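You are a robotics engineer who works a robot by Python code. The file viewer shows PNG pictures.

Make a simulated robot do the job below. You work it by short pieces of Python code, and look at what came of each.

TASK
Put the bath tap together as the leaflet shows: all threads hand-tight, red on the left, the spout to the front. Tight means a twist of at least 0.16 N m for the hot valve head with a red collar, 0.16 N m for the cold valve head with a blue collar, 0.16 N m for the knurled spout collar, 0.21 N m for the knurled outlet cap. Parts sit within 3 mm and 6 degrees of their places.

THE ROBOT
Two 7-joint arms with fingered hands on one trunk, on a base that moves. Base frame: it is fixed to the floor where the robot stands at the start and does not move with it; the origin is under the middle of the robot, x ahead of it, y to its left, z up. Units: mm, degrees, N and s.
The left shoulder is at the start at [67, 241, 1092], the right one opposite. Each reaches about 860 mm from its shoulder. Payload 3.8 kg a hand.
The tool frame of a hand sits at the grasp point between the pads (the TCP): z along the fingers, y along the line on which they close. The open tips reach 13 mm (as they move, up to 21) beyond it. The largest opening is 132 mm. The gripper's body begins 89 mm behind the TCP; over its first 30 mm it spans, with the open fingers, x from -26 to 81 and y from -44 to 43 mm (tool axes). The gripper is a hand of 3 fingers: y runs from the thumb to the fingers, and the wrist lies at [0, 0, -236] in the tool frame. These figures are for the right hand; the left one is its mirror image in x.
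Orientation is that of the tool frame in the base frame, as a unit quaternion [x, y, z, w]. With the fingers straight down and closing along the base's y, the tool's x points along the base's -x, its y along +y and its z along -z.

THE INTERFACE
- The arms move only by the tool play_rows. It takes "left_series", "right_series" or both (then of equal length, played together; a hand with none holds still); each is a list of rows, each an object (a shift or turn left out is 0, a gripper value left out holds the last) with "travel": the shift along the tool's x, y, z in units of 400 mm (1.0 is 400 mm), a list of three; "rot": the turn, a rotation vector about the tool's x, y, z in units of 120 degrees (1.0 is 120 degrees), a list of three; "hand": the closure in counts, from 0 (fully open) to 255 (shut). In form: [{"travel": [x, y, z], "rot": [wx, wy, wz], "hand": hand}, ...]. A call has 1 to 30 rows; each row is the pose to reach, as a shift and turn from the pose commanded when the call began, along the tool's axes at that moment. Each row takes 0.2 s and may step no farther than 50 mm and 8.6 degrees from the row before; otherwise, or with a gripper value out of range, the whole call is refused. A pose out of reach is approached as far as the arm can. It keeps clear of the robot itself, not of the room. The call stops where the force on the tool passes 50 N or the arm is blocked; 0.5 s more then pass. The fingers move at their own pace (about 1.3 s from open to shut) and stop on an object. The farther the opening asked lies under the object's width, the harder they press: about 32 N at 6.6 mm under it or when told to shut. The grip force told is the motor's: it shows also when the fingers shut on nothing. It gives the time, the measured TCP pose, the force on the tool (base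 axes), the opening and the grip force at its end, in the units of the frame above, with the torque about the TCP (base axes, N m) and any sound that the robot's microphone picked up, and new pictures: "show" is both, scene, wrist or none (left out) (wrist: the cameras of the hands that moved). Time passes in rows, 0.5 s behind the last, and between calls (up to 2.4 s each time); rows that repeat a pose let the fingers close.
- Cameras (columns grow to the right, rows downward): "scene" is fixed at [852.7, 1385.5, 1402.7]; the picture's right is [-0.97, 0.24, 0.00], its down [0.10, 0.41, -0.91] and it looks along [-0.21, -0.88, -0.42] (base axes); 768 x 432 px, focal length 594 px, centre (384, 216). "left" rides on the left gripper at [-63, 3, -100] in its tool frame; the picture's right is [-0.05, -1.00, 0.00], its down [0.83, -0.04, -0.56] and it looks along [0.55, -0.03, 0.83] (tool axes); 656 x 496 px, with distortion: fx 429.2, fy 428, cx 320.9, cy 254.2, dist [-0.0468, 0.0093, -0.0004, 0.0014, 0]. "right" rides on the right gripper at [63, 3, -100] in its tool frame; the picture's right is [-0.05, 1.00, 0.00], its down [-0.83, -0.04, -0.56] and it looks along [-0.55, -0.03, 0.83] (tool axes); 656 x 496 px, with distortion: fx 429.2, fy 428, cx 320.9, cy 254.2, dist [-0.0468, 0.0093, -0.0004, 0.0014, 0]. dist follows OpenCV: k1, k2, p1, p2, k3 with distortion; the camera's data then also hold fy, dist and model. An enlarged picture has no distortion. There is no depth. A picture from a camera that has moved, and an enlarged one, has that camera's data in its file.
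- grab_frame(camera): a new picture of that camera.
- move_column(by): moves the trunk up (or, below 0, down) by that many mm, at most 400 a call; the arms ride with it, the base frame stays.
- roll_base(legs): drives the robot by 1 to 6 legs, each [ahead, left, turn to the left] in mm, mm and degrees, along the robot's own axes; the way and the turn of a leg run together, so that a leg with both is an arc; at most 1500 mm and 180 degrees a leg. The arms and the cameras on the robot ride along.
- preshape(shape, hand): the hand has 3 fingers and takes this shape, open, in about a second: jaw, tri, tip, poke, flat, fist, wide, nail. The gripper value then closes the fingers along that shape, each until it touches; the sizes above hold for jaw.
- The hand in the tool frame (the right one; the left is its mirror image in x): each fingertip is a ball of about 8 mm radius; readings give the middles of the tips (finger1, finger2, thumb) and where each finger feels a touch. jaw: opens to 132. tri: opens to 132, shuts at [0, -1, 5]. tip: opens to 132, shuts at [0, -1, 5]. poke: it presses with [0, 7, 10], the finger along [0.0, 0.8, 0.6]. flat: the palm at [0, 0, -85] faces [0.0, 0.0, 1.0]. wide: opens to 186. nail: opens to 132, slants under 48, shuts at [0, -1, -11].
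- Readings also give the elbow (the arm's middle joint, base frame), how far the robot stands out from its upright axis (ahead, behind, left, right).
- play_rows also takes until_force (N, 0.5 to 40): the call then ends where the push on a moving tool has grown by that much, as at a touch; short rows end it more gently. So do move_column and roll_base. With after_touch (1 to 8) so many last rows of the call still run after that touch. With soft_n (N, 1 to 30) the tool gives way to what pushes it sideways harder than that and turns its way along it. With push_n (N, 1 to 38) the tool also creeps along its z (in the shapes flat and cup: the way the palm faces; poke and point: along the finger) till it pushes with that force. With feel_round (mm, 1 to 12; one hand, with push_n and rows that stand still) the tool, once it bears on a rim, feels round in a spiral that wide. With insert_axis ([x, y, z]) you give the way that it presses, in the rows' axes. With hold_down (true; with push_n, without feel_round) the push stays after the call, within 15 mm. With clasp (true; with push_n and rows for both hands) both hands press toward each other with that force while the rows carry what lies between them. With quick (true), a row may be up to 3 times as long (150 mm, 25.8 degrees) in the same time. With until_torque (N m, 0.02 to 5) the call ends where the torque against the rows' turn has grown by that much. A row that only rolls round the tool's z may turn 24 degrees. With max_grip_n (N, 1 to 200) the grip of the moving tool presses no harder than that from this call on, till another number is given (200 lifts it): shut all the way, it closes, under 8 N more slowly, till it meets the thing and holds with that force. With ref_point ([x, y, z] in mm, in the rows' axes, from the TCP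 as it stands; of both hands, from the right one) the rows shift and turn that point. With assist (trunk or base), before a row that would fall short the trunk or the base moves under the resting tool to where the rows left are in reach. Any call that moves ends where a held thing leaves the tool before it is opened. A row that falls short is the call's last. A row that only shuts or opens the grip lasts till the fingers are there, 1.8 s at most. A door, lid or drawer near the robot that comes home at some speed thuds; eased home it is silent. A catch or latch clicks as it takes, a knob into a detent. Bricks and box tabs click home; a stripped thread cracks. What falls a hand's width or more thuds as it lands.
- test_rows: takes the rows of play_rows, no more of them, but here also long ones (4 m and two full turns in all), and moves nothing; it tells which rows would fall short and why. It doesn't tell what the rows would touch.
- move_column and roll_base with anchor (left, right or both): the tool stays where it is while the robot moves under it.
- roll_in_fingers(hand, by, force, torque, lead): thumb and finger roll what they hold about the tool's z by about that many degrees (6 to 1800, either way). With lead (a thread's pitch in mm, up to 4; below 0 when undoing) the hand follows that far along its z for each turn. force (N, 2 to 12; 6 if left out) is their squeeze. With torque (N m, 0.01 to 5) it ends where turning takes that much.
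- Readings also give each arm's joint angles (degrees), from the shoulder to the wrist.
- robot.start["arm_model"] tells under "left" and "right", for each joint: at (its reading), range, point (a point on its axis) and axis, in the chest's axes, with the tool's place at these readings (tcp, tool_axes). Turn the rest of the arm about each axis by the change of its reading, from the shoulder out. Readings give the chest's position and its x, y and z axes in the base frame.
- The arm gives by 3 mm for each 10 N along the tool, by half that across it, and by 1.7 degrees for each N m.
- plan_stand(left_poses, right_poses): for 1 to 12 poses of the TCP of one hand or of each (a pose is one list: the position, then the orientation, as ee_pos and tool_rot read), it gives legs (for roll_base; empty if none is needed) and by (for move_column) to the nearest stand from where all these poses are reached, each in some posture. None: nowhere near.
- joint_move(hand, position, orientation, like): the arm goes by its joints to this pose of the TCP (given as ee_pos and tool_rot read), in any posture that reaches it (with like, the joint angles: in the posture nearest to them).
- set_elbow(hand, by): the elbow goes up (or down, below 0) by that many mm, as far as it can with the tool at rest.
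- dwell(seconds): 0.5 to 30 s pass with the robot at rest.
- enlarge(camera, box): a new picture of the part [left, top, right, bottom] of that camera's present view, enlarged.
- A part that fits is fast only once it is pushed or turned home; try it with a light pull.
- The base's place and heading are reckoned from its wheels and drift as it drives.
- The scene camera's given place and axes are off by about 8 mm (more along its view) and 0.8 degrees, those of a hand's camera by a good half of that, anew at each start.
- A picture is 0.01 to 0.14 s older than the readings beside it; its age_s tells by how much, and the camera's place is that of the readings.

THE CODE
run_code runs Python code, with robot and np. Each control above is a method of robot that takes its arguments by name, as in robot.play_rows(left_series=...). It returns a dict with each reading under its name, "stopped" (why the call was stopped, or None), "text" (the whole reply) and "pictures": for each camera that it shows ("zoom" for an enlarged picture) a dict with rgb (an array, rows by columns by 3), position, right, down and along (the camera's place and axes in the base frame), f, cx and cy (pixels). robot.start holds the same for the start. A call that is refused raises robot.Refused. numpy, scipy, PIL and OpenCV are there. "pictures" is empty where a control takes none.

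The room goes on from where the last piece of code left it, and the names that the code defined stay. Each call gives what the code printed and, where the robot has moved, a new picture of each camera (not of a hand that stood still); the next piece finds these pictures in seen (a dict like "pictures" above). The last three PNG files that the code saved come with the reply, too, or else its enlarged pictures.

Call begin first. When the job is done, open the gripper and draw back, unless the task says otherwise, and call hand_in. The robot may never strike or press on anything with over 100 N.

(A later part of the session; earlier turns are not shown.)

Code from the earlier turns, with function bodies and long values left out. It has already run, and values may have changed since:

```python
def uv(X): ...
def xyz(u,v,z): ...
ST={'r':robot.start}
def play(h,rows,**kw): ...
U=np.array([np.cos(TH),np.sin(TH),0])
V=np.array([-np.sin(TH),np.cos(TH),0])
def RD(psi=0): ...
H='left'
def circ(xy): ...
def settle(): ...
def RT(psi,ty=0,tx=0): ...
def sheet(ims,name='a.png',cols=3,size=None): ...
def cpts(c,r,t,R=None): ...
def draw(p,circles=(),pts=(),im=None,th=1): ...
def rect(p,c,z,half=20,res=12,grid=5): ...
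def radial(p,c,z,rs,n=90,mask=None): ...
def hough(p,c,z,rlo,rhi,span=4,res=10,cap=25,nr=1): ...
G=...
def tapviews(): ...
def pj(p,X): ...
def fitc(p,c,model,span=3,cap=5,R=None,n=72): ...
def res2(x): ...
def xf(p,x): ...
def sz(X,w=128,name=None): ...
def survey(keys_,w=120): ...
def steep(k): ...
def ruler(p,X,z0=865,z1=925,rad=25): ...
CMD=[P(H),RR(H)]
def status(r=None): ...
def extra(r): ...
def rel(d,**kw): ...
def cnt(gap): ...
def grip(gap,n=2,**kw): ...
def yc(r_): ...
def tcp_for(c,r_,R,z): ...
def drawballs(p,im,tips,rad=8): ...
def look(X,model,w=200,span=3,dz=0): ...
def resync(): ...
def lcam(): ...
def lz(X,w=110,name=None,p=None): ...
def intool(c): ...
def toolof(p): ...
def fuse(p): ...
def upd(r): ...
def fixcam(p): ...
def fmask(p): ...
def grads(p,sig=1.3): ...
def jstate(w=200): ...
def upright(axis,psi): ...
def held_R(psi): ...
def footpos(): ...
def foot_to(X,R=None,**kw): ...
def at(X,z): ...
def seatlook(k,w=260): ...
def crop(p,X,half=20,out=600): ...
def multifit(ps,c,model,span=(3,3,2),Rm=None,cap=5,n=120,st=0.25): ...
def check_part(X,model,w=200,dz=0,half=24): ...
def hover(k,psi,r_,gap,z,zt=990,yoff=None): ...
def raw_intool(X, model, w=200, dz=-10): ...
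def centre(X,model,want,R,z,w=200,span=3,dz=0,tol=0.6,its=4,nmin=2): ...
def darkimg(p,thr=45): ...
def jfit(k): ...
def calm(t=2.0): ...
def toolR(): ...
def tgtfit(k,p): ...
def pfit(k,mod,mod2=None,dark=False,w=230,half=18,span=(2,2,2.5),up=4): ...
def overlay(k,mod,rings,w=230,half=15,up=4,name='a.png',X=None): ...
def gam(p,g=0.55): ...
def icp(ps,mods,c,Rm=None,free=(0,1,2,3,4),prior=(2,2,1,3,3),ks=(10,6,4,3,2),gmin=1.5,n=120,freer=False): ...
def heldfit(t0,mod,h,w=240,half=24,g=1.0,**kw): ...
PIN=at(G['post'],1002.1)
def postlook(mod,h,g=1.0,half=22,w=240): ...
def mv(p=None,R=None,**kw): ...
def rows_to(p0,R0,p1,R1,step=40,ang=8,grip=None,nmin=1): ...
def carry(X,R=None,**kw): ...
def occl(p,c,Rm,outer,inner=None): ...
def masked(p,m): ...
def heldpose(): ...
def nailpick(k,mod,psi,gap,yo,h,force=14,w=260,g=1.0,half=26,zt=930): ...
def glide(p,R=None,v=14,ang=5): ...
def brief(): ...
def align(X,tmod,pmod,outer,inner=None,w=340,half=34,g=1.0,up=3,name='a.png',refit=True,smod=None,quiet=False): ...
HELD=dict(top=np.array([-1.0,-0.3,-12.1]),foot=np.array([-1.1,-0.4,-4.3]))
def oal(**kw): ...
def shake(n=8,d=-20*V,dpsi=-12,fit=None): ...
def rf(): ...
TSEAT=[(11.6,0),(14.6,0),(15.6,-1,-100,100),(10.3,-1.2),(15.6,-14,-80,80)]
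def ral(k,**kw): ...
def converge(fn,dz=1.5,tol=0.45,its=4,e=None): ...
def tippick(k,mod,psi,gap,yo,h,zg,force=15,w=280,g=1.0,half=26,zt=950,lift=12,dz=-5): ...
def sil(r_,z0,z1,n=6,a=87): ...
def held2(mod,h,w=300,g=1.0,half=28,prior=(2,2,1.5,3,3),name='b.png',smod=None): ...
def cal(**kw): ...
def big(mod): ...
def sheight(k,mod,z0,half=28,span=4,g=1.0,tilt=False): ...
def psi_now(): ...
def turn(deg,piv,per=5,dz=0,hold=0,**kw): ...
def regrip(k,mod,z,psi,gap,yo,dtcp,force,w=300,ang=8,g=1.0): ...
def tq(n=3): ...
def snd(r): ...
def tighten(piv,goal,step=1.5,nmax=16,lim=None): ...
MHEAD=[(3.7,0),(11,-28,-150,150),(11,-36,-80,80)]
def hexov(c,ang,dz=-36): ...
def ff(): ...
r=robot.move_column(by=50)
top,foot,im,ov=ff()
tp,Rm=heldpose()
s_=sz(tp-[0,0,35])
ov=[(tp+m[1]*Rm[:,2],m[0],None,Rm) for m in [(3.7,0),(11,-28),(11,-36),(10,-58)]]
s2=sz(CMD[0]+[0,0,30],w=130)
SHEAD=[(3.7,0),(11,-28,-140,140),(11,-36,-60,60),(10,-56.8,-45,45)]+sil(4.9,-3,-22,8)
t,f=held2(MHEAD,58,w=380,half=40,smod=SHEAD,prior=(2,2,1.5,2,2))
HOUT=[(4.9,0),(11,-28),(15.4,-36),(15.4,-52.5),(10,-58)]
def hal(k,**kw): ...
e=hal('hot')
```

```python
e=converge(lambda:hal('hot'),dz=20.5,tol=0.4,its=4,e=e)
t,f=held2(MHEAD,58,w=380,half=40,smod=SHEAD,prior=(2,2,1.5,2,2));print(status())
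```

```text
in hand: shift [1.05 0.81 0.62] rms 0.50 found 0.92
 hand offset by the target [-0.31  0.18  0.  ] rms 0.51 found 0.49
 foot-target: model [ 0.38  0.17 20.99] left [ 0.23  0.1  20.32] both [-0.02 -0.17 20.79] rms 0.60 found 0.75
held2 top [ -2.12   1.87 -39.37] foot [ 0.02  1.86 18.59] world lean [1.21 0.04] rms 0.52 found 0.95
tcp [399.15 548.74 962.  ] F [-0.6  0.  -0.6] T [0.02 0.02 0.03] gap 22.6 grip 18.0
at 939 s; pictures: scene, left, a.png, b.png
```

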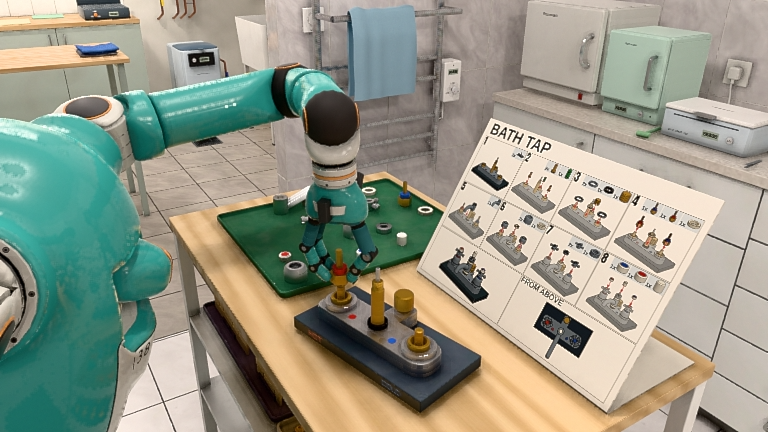

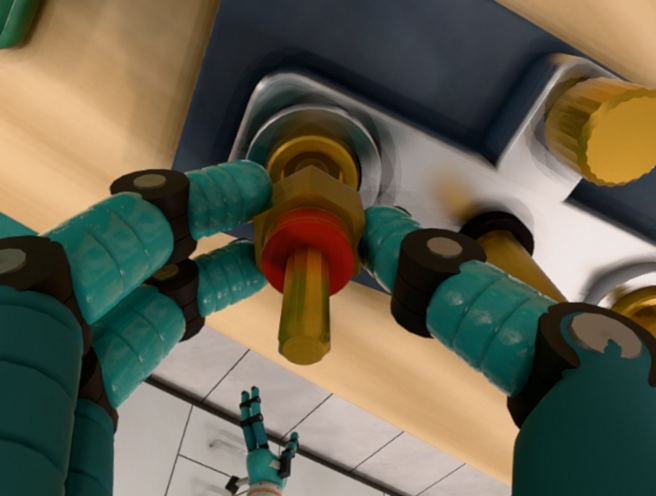

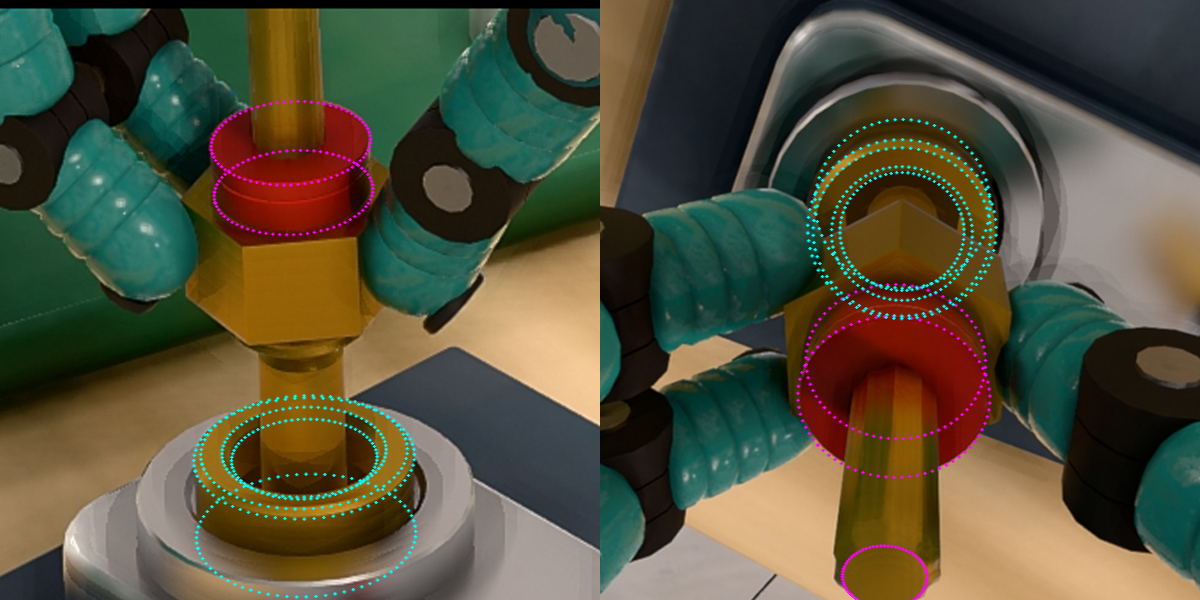

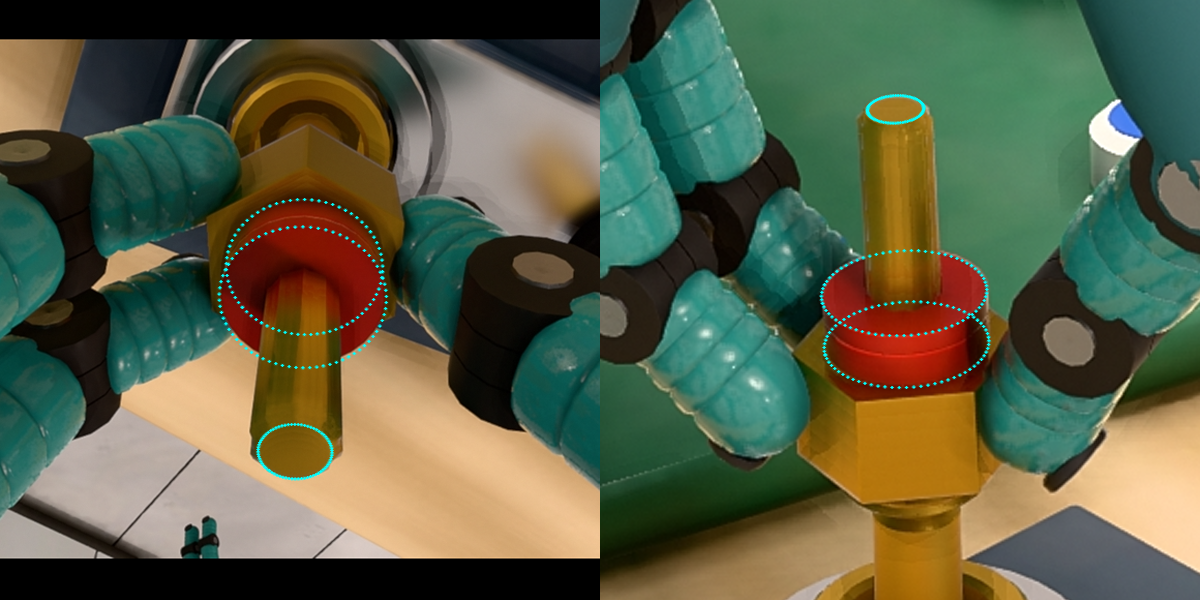

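```python
F0=footpos();HELD.update(top=t,foot=f)
foot_to(F0,held_R(35));settle()
e=converge(lambda:hal('hot',quiet=True),dz=20.0,tol=0.45,its=3)
r=rel([0,0,-(e[2]-3)],step=1.2,until_force=2.5);print(status(),r['stopped']);settle()
e=hal('hot');t,f=held2(MHEAD,58,w=380,half=40,smod=SHEAD,prior=(2,2,1.5,2,2));print(status())
```

```text
foot-target: model [ 0.25  0.55 21.25] left [ 0.26  0.6  20.52] both [ 0.02  0.37 20.94] rms 0.57 found 0.74
tcp [399.79 548.11 943.3 ] F [-0.1  0.3 -0.7] T [-0.03 -0.02 -0.03] gap 22.6 grip 18.0  None
 in hand: shift [0.48 0.03 0.43] rms 0.50 found 0.96
 hand offset by the target [0.18 0.43 0.  ] rms 0.88 found 0.28
 foot-target: model [0.59 0.76 3.14] left [0.91 1.18 2.69] both [0.98 1.31 2.5 ] rms 0.52 found 0.97
held2 top [ -1.27   1.74 -38.57] foot [-0.17  1.91 19.42] world lean [0.86 0.8 ] rms 0.55 found 0.97
tcp [399.79 548.11 943.2 ] F [ 0.1 -1.6 -1.2] T [ 0.02 -0.02  0.  ] gap 22.6 grip 18.2
at 944 s; pictures: scene, left, a.png, b.png
```

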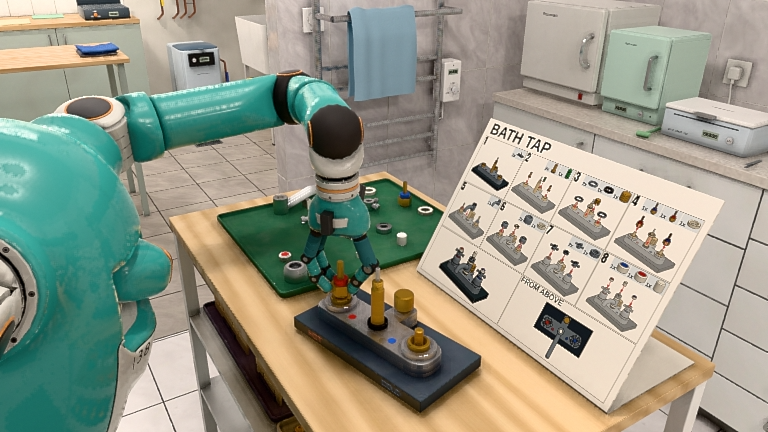

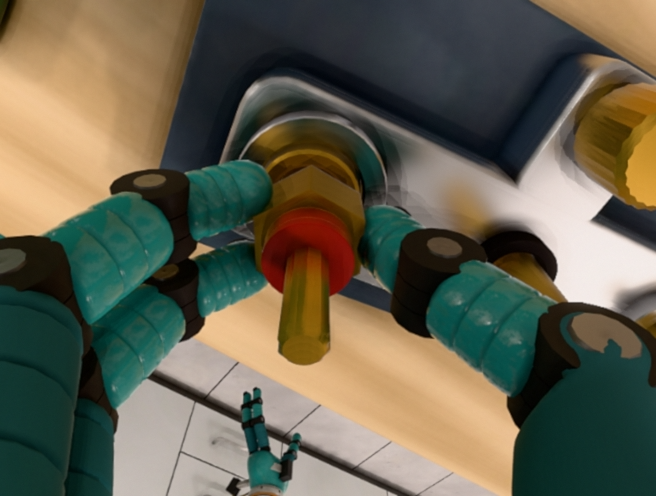

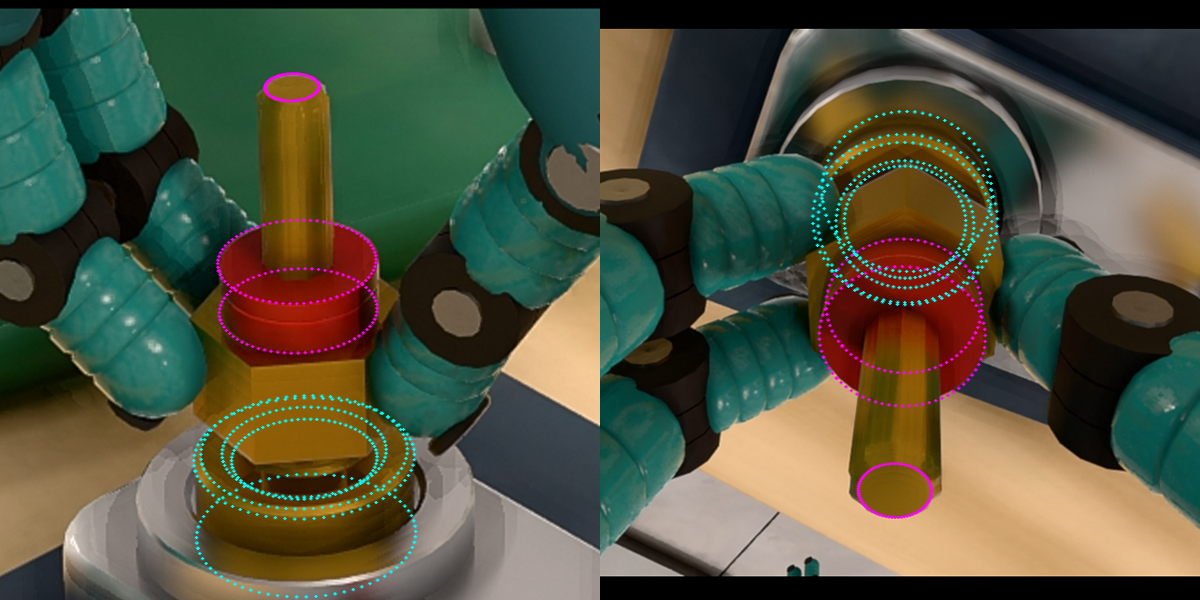

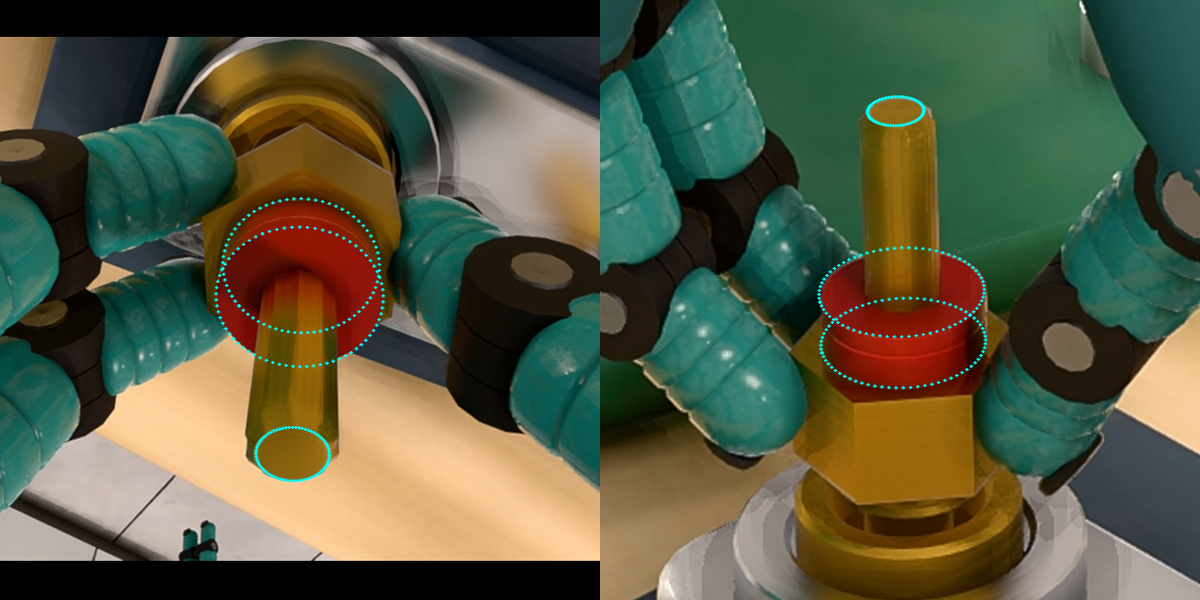

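```python
HELD.update(top=t,foot=f)
F0=footpos()-0.7*U-0.9*V
foot_to(F0,held_R(35));settle()
e=converge(lambda:hal('hot',quiet=True),dz=2.2,tol=0.55,its=2)
r=rel([0,0,-8],step=0.8,until_force=3);print(status(),extra(r));settle()
e=hal('hot');t,f=held2(MHEAD,58,w=380,half=40,smod=SHEAD,prior=(2,2,1.5,2,2));print(status())
```

```text
foot-target: model [-0.11 -0.48  2.16] left [ 0.39 -0.97  2.15] both [-0.23 -0.99  2.62] rms 0.67 found 0.95
 foot-target: model [-0.05 -0.03  1.69] left [-0.03  0.38  1.69] both [-0.36  0.08  2.23] rms 0.54 found 0.98
tcp [397.71 547.21 940.9 ] F [-0.4  0.1 -1. ] T [0.01 0.03 0.01] gap 22.7 grip 18.7 STOP: stopped in row 7 (left hand): the force on the tool changed by as much as was asked; the commanded pose now lies on the row's line, as far along as the tool got ['left_fingertips: [[-11.8, 19.3, 5.3], [11.8, 20.0, 4.2], [-0.5, -17.1, 4.0]]', 'left_touch: [[-6.7, 16.4, 4.1], [8.6, 15.9, 4.0], [0.2, -10.9, 4.3]]', "left joints allow a turn about the tool's z of: [220.0, -120.0]", "stopped in row 7 (left hand): the force on the tool changed by as much as was asked; the commanded pose now lies on the row's line, as far along as the tool got"]
 in hand: shift [-0.16  0.56 -0.  ] rms 0.44 found 0.96
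 hand offset by the target [0.21 0.55 0.  ] rms 0.49 found 0.26
 foot-target: model [-0.18 -0.3  -1.  ] left [ 0.25  0.17 -0.99] both [-0.15 -0.2  -0.34] rms 0.56 found 0.98
held2 top [ -1.9    2.33 -39.06] foot [-0.08  2.07 18.91] world lean [-0.5  -0.44] rms 0.48 found 0.98
tcp [397.71 547.21 940.9 ] F [ 0.1 -0.1  0.8] T [-0.03  0.01  0.  ] gap 22.7 grip 18.1
at 949 s; pictures: scene, a.png, b.png
```

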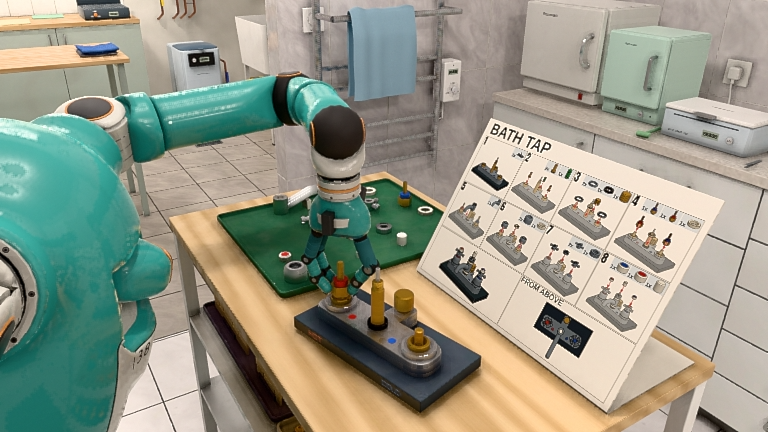

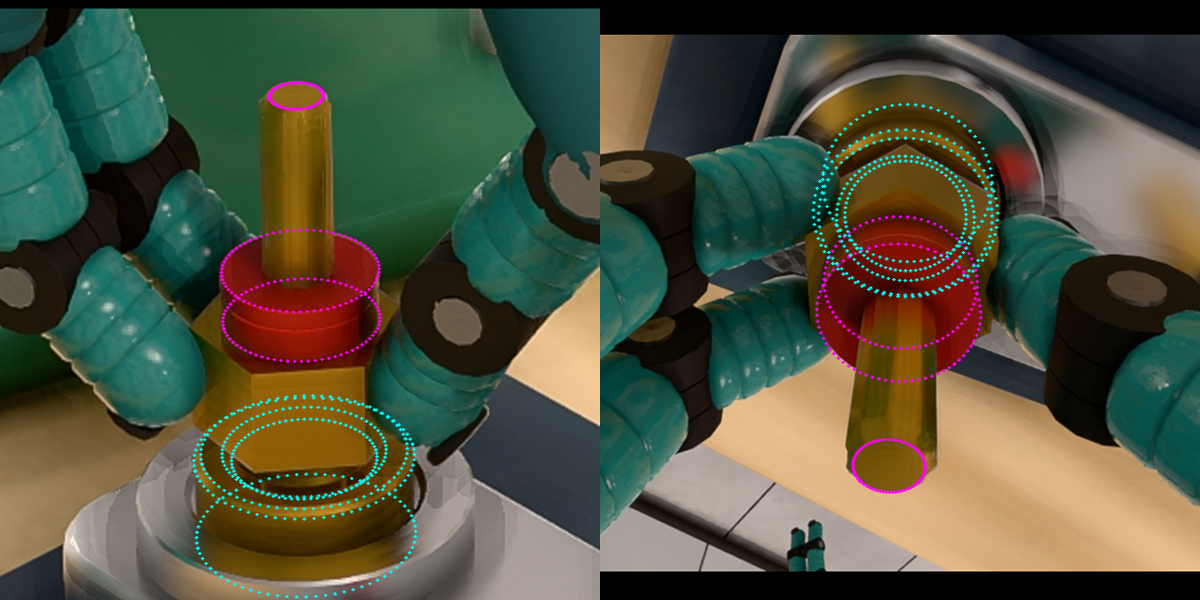

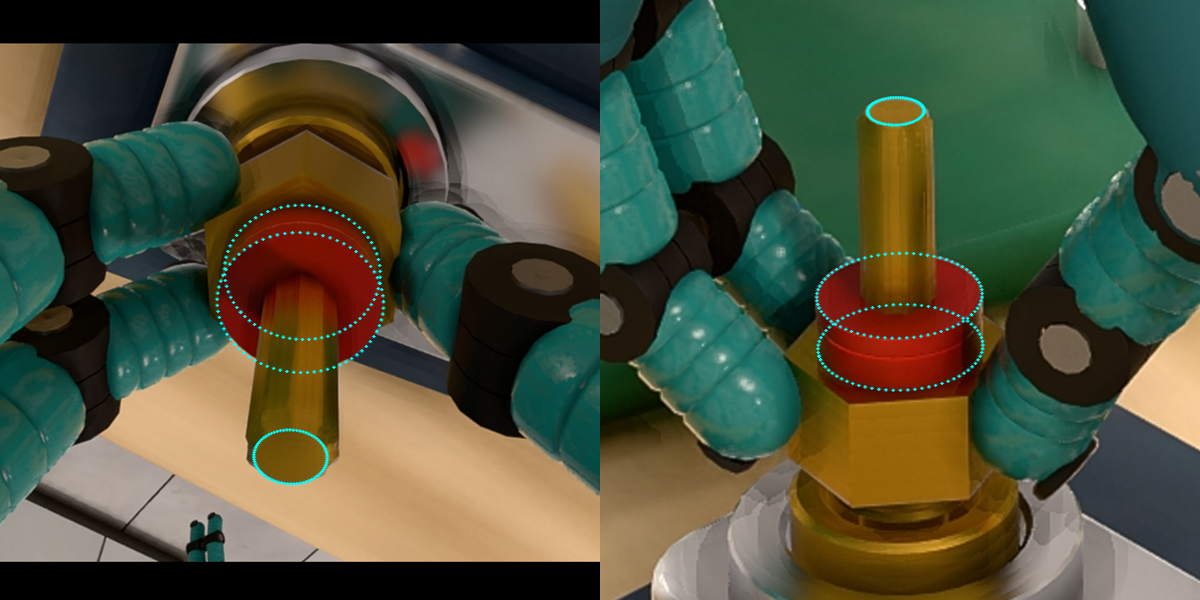

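```python
piv=np.array([-0.3,2.1,0])
z0,im0=sheight('hot',SHEAD,980,half=42,span=2)
r=mv(nmin=3,hold=0,push_n=3);print(status())
z1,im1=sheight('hot',SHEAD,z0,half=42,span=2)
r=turn(70,piv,push_n=3,until_torque=0.15);settle();brief()
z2,im2=sheight('hot',SHEAD,z1,half=42,span=2)
print([l for l in ST['r']['text'].split('\n') if 'joint' in l])
sheet([im0,im1,im2],'a.png',3)
```

```text
top z 980.46 off [ 0.05 -0.02] lean [0. 0.] rms 0.51 found 0.96
tcp [397.71 547.21 940.7 ] F [-0.7 -0.4  2.9] T [ 0.01 -0.04  0.  ] gap 22.7 grip 18.1 
 top z 980.46 off [ 0.06 -0.03] lean [0. 0.] rms 0.47 found 0.95
turned 70.5 to psi -35.4 tcp [400.21 547.13 939.9 ] F [-1.1  0.8  2. ] T [0.   0.   0.06] gap 22.7 grip 17.4  []
t 953 gap 22.7 grip 18.0 [[-11.4, 19.2, 4.2], [11.9, 18.5, 3.6], [-0.5, -17.1, 4.0]] [[-6.6, 16.5, 4.5], [8.0, 15.2, 4.0], [-0.4, -10.4, 4.9]]
 top z 978.21 off [-0.05  0.02] lean [0. 0.] rms 0.67 found 0.31
['left_joint angles: [104.5, 47.3, -64.7, 113.2, -86.9, 96.2, -16.4]', 'right_joint angles: [-7.5, 75.2, -62.1, 102.8, -3.3, -25.0, -5.9]']
at 953 s; pictures: scene, left, a.png
```

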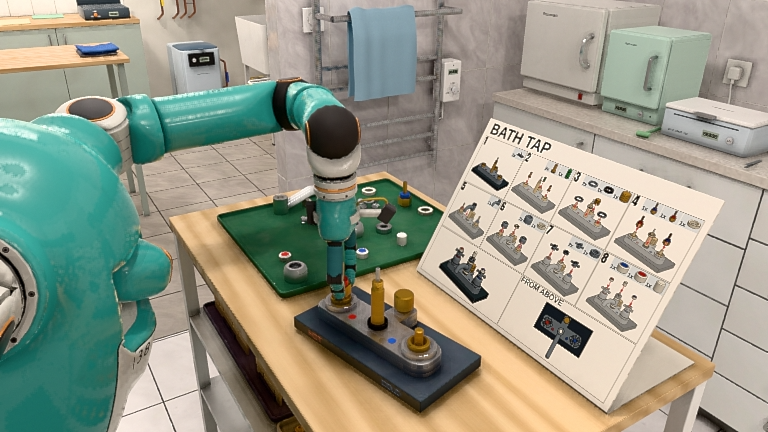

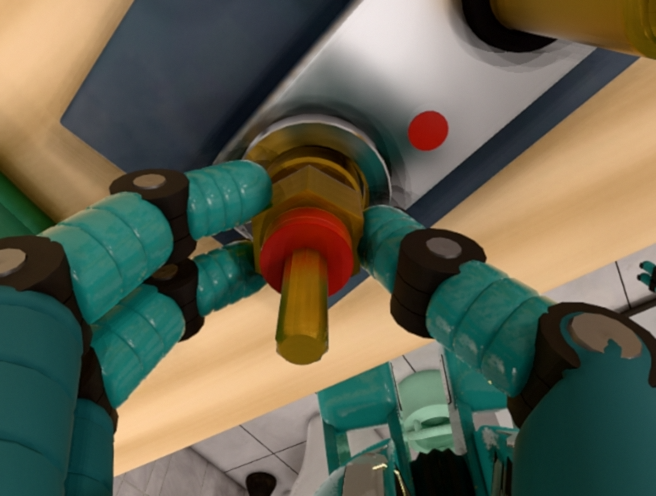

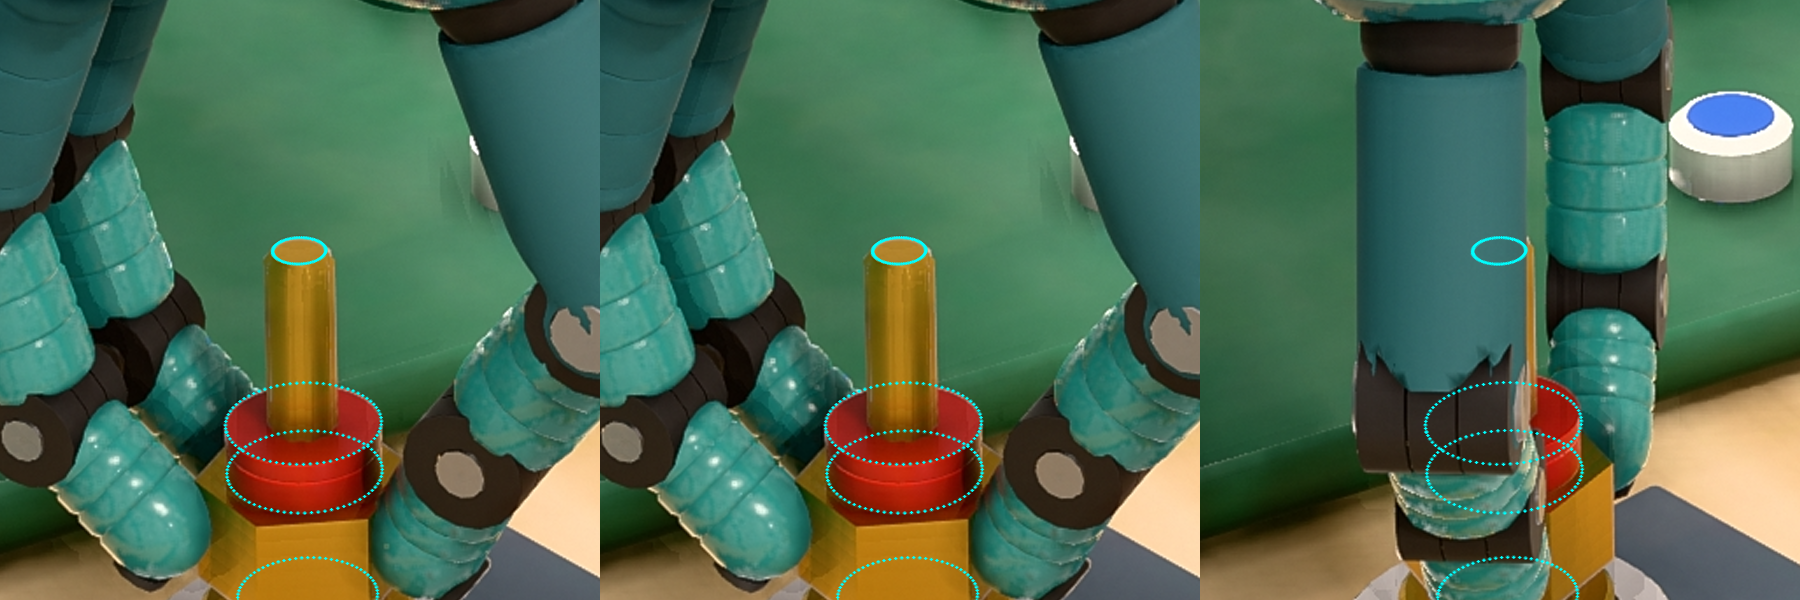

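```python
r=turn(49.6,piv,push_n=3,until_torque=0.15);settle();brief()
z2,im2=sheight('hot',SHEAD,980,half=42,span=2)
print([l for l in ST['r']['text'].split('\n') if 'left_joint' in l],tq(2))
sheet([im2],'a.png',1)
```

```text
turned 49.2 to psi -84.6 tcp [401.1  545.99 940.  ] F [-0.3 -0.2  2. ] T [-0.05  0.01  0.05] gap 23.0 grip 17.7  []
t 956 gap 23.0 grip 17.8 [[-11.4, 19.2, 4.2], [11.3, 19.3, 4.1], [-0.5, -17.1, 4.0]] [[-6.8, 16.3, 4.0], [8.0, 15.7, 3.7], [-0.4, -11.3, 4.3]]
 top z 979.84 off [ 0.17 -0.06] lean [0. 0.] rms 0.49 found 0.92
['left_joint angles: [102.8, 47.7, -62.8, 113.6, -87.0, 96.5, -66.1]'] (array([-0.01, -0.03,  0.03]), array([-1.4 , -0.7 ,  2.65]))
at 957 s; pictures: scene, left, a.png
```

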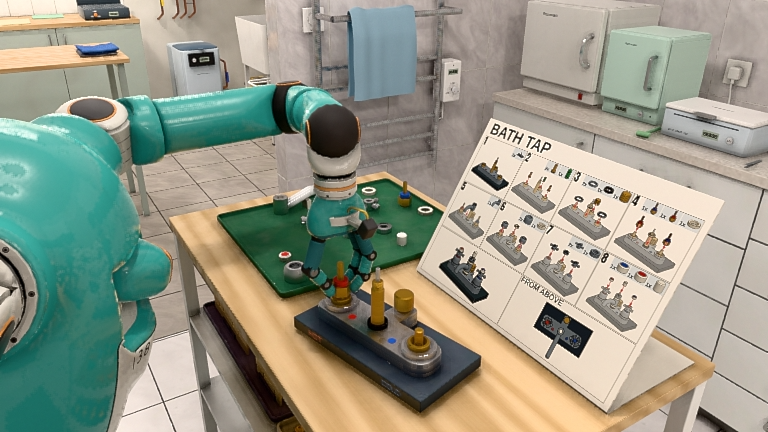

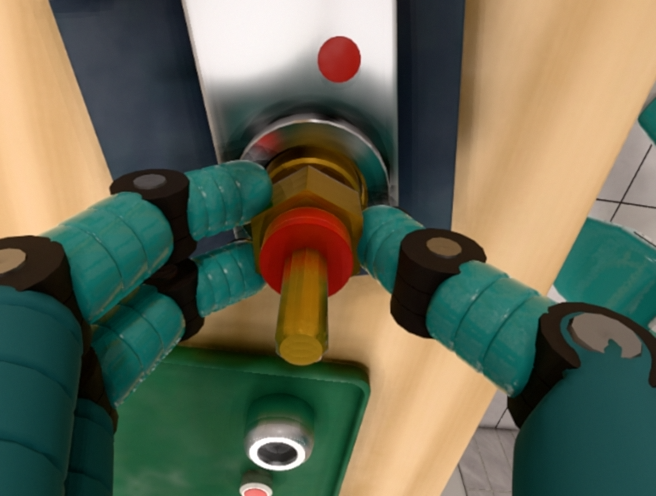

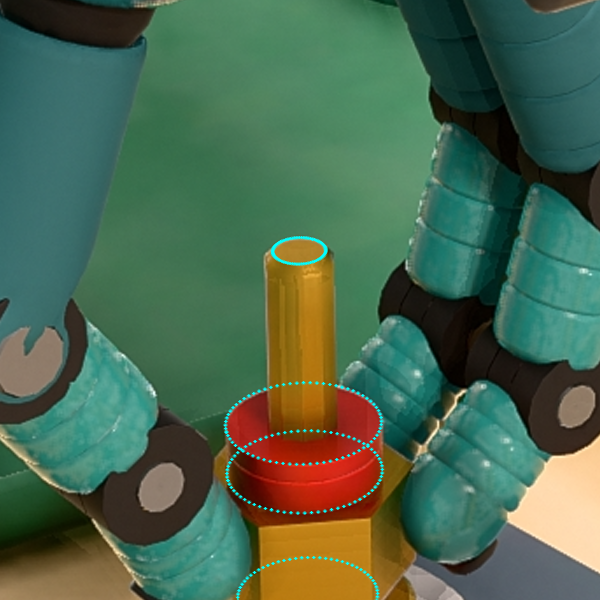

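```python
def hregrip(k,z,back=120,force=18,yo=2.0,dtcp=38.6):
    a=psi_now()+back
    grip(39,2)
    R=RD(a);pv=np.array([0,yo,0])
    if abs(back)>1: turn(-back,pv,per=8)
    calm(0.5)
    z,im=sheight(k,SHEAD,z,half=42,span=1.5)
    X=at(G[k],z)
    for i in range(3):
        p=lz(X-[0,0,25],400);c,_,rms,fr=icp([p],[MHEAD],X,None,free=(0,1),prior=(2,2,1,1,1),ks=(20,14,10,6,4,2));t=intool(c)
        e=t-np.array([0,yo,-dtcp])
        if np.linalg.norm(e[:2])<0.6 and abs(e[2])<1.2 and (CMD[1].inv()*R).magnitude()<0.012: break
        g_=1.0 if np.linalg.norm(e[:2])>1.1 else 0.7
        mv(CMD[0]+R.apply([g_*e[0],g_*e[1],e[2]]),R)
    r=play(H,[{'hand':255}]*2,max_grip_n=force);print(' regrip at',t,'psi %.1f'%psi_now(),status())
    return z,im
piv=np.array([0,2.0,0]);z=979.8
for i in range(3):
    z,im=hregrip('hot',z)
    r=turn(120,piv,push_n=3,until_torque=0.15);z-=0.6
    if r['stopped']: break
brief();z,im=sheight('hot',SHEAD,z,half=42,span=1.5);sheet([im],'a.png',1)
```

```text
turned -120.0 to psi 35.4 tcp [399.16 546.84 939.  ] F [ 0.9  0.2 -0.5] T [ 0.02  0.01 -0.01] gap 38.8 grip 0.0  []
 top z 979.87 off [ 0.05 -0.03] lean [0. 0.] rms 0.54 found 0.98
 regrip at [  0.71   3.07 -38.38] psi 35.4 tcp [396.64 545.88 940.4 ] F [-1.   0.  -0.3] T [ 0.01 -0.07 -0.05] gap 21.1 grip 13.3 
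turned 119.9 to psi -84.5 tcp [401.08 549.16 939.8 ] F [-1.   6.4  1.6] T [-0.02  0.06  0.03] gap 19.7 grip 18.0  []
turned -120.0 to psi 35.5 tcp [396.85 547.81 938.7 ] F [-0.2 -0.4  0.7] T [0.   0.01 0.  ] gap 38.5 grip 0.2  []
 top z 979.25 off [ 0.02 -0.01] lean [0. 0.] rms 0.47 found 0.97
 regrip at [ -0.34   1.64 -38.59] psi 35.5 tcp [396.73 546.48 940.1 ] F [-1.6  0.9  0.1] T [-0.03 -0.04 -0.01] gap 20.1 grip 13.0 
turned 119.8 to psi -84.3 tcp [400.7  548.65 939.5 ] F [-3.8  7.   2.6] T [-0.01  0.05 -0.01] gap 18.9 grip 18.4  []
turned -120.0 to psi 35.7 tcp [396.89 545.69 937.5 ] F [-0.7  0.2 -0.6] T [-0.01  0.01  0.  ] gap 38.4 grip 0.1  []
 top z 978.71 off [ 0.05 -0.03] lean [0. 0.] rms 0.49 found 0.97
 regrip at [  0.27   2.34 -38.74] psi 35.9 tcp [396.38 546.7  939.9 ] F [-2.1  1.1  0. ] T [ 0.02 -0.01 -0.05] gap 20.5 grip 17.9 
turned 119.9 to psi -84.1 tcp [401.53 548.59 938.5 ] F [2.3 8.2 2.7] T [ 0.02 -0.04  0.03] gap 20.1 grip 18.1  []
t 998 gap 20.1 grip 18.1 [[-11.1, 15.1, 4.0], [11.5, 19.9, 4.9], [-0.7, -16.4, 3.8]] [[-7.3, 11.8, 5.2], [9.7, 13.9, 4.8], [0.5, -10.9, 3.6]]
 top z 978.14 off [ 0.17 -0.08] lean [0. 0.] rms 0.38 found 0.89
at 998 s; pictures: scene, left, a.png
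```

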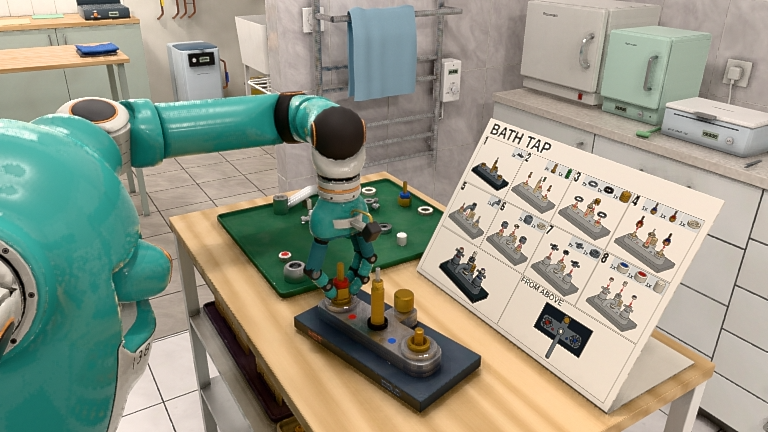

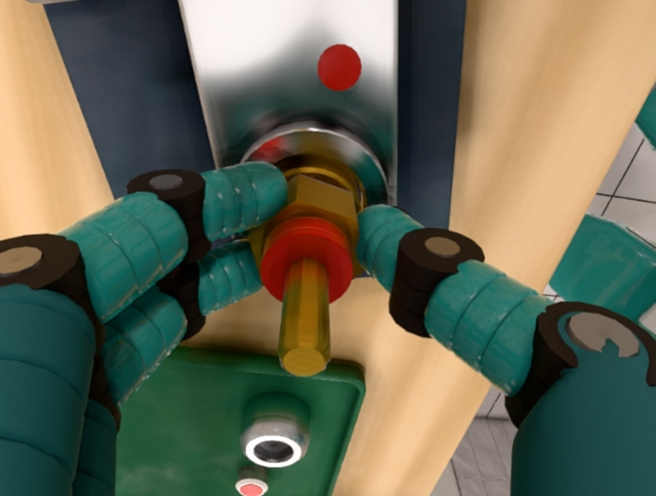

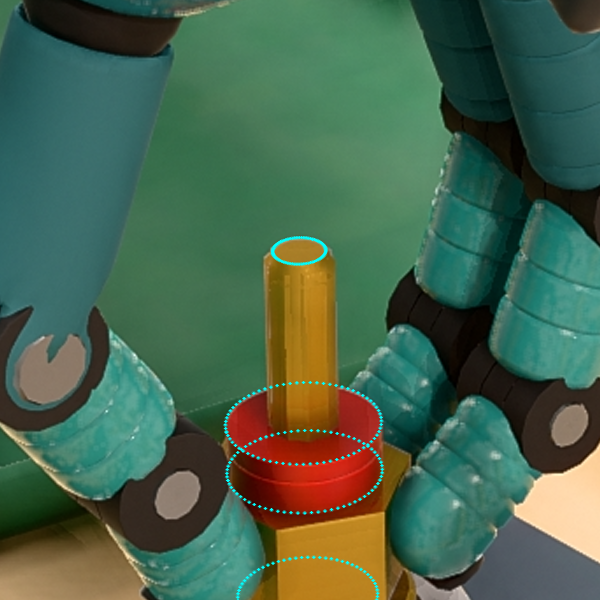

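```python
for i in range(3):
    z,im=hregrip('hot',z,force=8,yo=1.5)
    r=turn(120,np.array([0,1.5,0]),push_n=3,until_torque=0.12);z-=0.6
    if r['stopped']: break
brief();z,im=sheight('hot',SHEAD,z,half=42,span=1.5)
s_=sz(G['post']+[0,0,20],w=200)
sheet([im,draw(crop(s_,G['post']+[0,0,20],115),[(G['cold'],15.6),(at(G['out'],937.5),15),(PIN,3),(at(G['hot'],z),3.7)])],'a.png',2)
```

```text
turned -120.0 to psi 35.9 tcp [398.73 545.19 936.8 ] F [-0.2  0.2  0.3] T [0.   0.03 0.03] gap 38.2 grip 0.1  []
 top z 978.14 off [ 0.05 -0.06] lean [0. 0.] rms 0.39 found 0.95
 regrip at [ -0.12   1.78 -38.37] psi 36.2 tcp [397.11 546.67 939.6 ] F [0.2 0.1 0.4] T [ 0.02 -0.04 -0.04] gap 19.4 grip 6.0 
turned 120.1 to psi -83.9 tcp [400.3 547.1 937.9] F [-1.2  6.3  2.2] T [ 0.02  0.   -0.01] gap 18.8 grip 8.4  []
turned -120.0 to psi 36.1 tcp [396.67 546.6  936.3 ] F [0.4 0.2 0.2] T [-0.03  0.02  0.  ] gap 38.7 grip 0.0  []
 top z 977.51 off [ 0.01 -0.04] lean [0. 0.] rms 0.41 found 0.92
 regrip at [  0.14   1.42 -38.55] psi 36.1 tcp [397.14 546.45 938.6 ] F [-1.7 -0.6 -0.7] T [ 0.01  0.   -0.04] gap 21.7 grip 5.0 
turned 120.0 to psi -83.9 tcp [401.37 548.43 937.9 ] F [-1.   6.   4.2] T [0.01 0.   0.01] gap 21.2 grip 8.3  []
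turned -120.0 to psi 36.1 tcp [397.27 546.83 935.9 ] F [ 0.1  0.4 -0.2] T [ 0.01  0.03 -0.02] gap 38.9 grip 0.1  []
 top z 976.92 off [ 0.06 -0.01] lean [0. 0.] rms 0.48 found 0.98
 regrip at [  0.5    1.27 -38.81] psi 36.3 tcp [397.78 545.5  938.2 ] F [-0.6 -0.5 -0.3] T [-0.03 -0.03  0.03] gap 20.5 grip 4.5 
turned 120.0 to psi -83.6 tcp [400.07 548.01 936.1 ] F [-1.8  6.9  1.4] T [ 0.03 -0.04  0.03] gap 19.6 grip 8.2  []
t 1038 gap 19.6 grip 8.2 [[-12.2, 15.5, 5.0], [11.7, 19.0, 4.7], [0.6, -19.3, 3.7]] [[-7.1, 10.6, 4.6], [9.9, 12.9, 5.4], [1.4, -13.1, 3.6]]
 top z 976.40 off [ 0.21 -0.06] lean [0. 0.] rms 0.39 found 0.93
at 1038 s; pictures: scene, a.png
```

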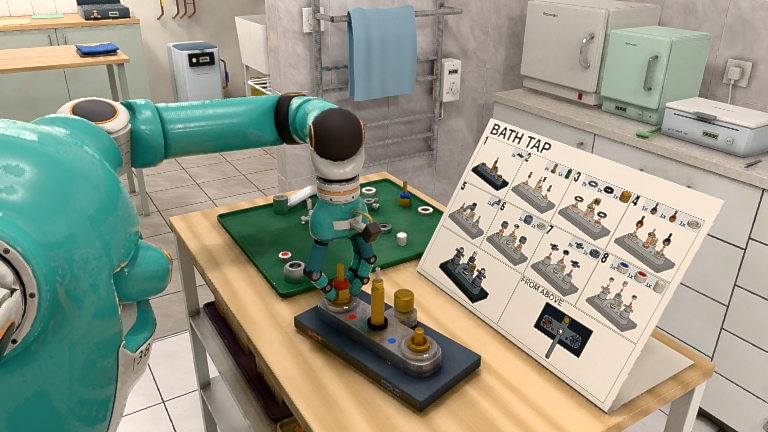

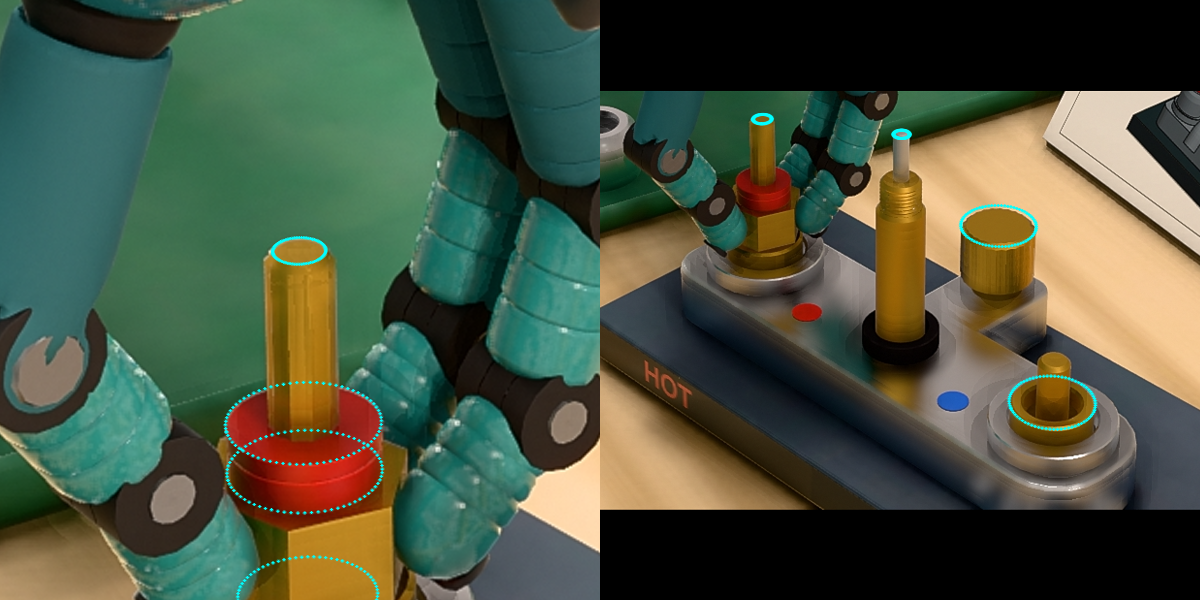

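```python
for i in range(4):
    z,im=hregrip('hot',z,force=10,yo=1.5)
    r=turn(120,np.array([0,1.5,0]),push_n=3,until_torque=0.12);z-=0.5
    if r['stopped'] or r['left_wrist_torque'][2]>0.1: break
brief();print(tq(3),psi_now());z,im=sheight('hot',SHEAD,z,half=42,span=1.5)
X=G['hot']+[0,0,15]
sheet([crop(sz(X),X,40),crop(lz(X,400),X,40)],'a.png',2)
```

```text
turned -120.0 to psi 36.4 tcp [396.57 546.32 934.8 ] F [0.2 0.2 1.2] T [-0.01 -0.03  0.02] gap 39.1 grip 0.0  []
 top z 976.38 off [ 0.07 -0.04] lean [0. 0.] rms 0.41 found 0.98
 regrip at [ -0.82   2.21 -38.28] psi 36.3 tcp [398.15 546.96 937.2 ] F [-0.6  0.5 -0.3] T [-0.01  0.    0.04] gap 19.3 grip 6.6 
turned 119.9 to psi -83.6 tcp [400.77 548.21 935.7 ] F [-2.   4.   2.2] T [ 0.01  0.01 -0.01] gap 19.5 grip 9.5  []
turned -120.0 to psi 36.4 tcp [400.18 546.08 934.3 ] F [-0.6  0.2 -1.2] T [0.   0.   0.01] gap 37.8 grip 0.0  []
 top z 973.53 off [-1.72 -3.39] lean [0. 0.] rms 0.40 found 1.00
 regrip at [  0.51   0.77 -38.44] psi 36.3 tcp [398.02 548.16 934.4 ] F [-2.   0.6 -0.4] T [-0.01 -0.02  0.01] gap 19.5 grip 9.7 
turned 120.2 to psi -83.9 tcp [403.24 547.08 932.7 ] F [0.9 3.6 2.4] T [ 0.03 -0.01  0.1 ] gap 19.9 grip 10.6  []
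turned -120.0 to psi 36.1 tcp [398.49 548.95 931.9 ] F [-0.9 -0.6  0. ] T [0.01 0.02 0.  ] gap 38.6 grip 0.0  []
 top z 975.14 off [ 0.04 -0.04] lean [0. 0.] rms 0.49 found 1.00
 regrip at [  0.08   0.96 -38.5 ] psi 36.2 tcp [396.64 546.19 935.8 ] F [-1.3  0.6 -0.4] T [ 0.01 -0.03  0.02] gap 18.9 grip 7.0 
turned 8.5 to psi 27.7 tcp [396.23 546.22 935.3 ] F [-0.4  0.   0.1] T [ 0.04 -0.02  0.07] gap 19.6 grip 10.0 STOP: stopped in row 3 (left hand): the torque grew by the amount asked; the commanded pose is now the measured one []
t 1076 gap 19.6 grip 10.0 [[-11.9, 14.8, 5.3], [12.2, 18.2, 5.0], [-0.8, -19.0, 3.8]] [[-7.5, 11.1, 5.6], [9.4, 12.4, 5.7], [2.6, -13.3, 3.6]]
(array([0.01, 0.01, 0.08]), array([-1.47, -0.1 ,  0.37])) 27.651413399679225
 top z 975.15 off [ 0.06 -0.04] lean [0. 0.] rms 0.50 found 0.98
at 1078 s; pictures: scene, left, a.png
```

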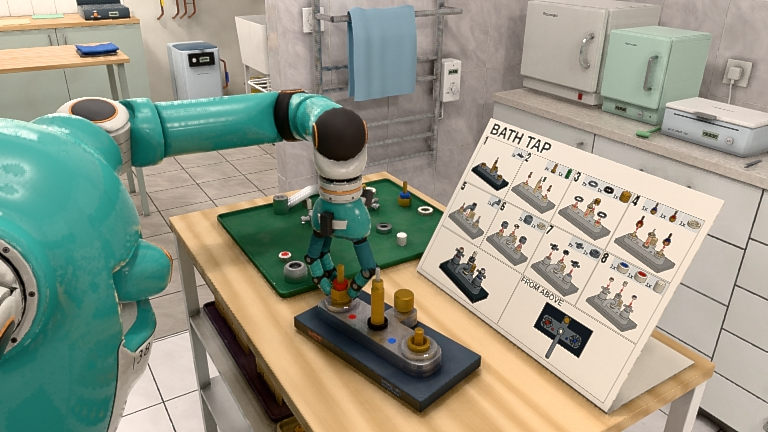

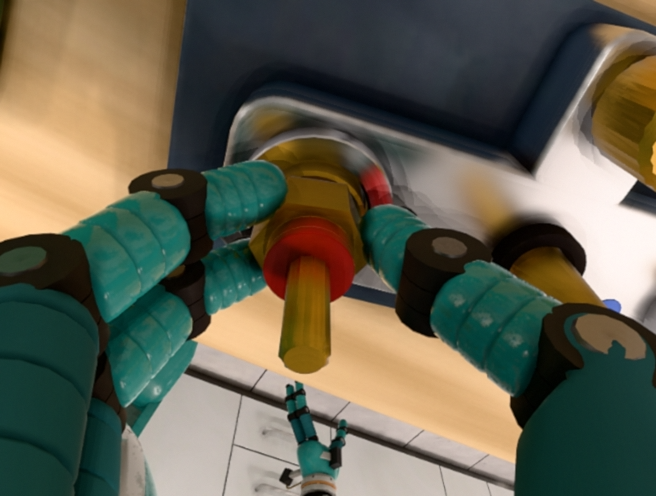

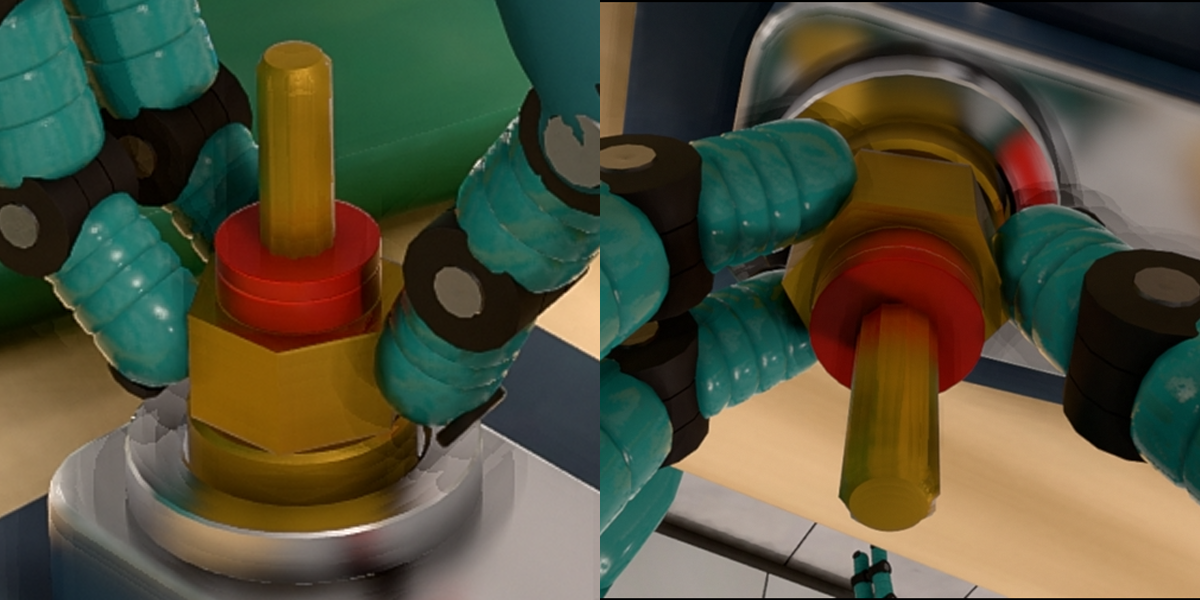

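```python
r=play(H,[{'hand':255}]*3,max_grip_n=22);print(status());brief()
T=tighten(np.array([0,1.0,0]),0.23,step=2,nmax=22);brief()
print(tq(4))
X=G['hot']+[0,0,15]
sheet([crop(sz(X),X,40),crop(lz(X,400),X,40)],'a.png',2)
```

```text
tcp [397.62 545.66 935.3 ] F [-1.6 -0.4 -0.3] T [ 0.01 -0.02  0.1 ] gap 19.2 grip 21.9 
t 1078 gap 19.2 grip 21.9 [[-11.9, 14.8, 5.3], [12.2, 18.2, 5.0], [-0.5, -17.8, 3.0]] [[-7.7, 10.3, 5.4], [8.8, 12.8, 4.3], [1.0, -13.2, 4.1]]
cmd 25.7 read 25.8  Tz 0.22 then 0.205 F [-0.6   0.15  0.25] grip 22 [] 
cmd 23.7 read 23.8  Tz 0.25 then 0.195 F [-0.1   0.55  0.35] grip 22 [] 
cmd 21.7 read 22.2  Tz 0.26 then 0.240 F [ 0.3   0.65 -0.35] grip 22 [] 
t 1083 gap 19.5 grip 22.0 [[-11.9, 14.8, 5.3], [12.2, 18.2, 5.0], [-0.5, -17.8, 3.0]] [[-8.0, 10.1, 4.7], [8.9, 13.2, 4.9], [2.6, -13.2, 3.4]]
(array([-0.01, -0.03,  0.25]), array([ 0.23,  0.1 , -0.55]))
at 1085 s; pictures: scene, left, a.png
```

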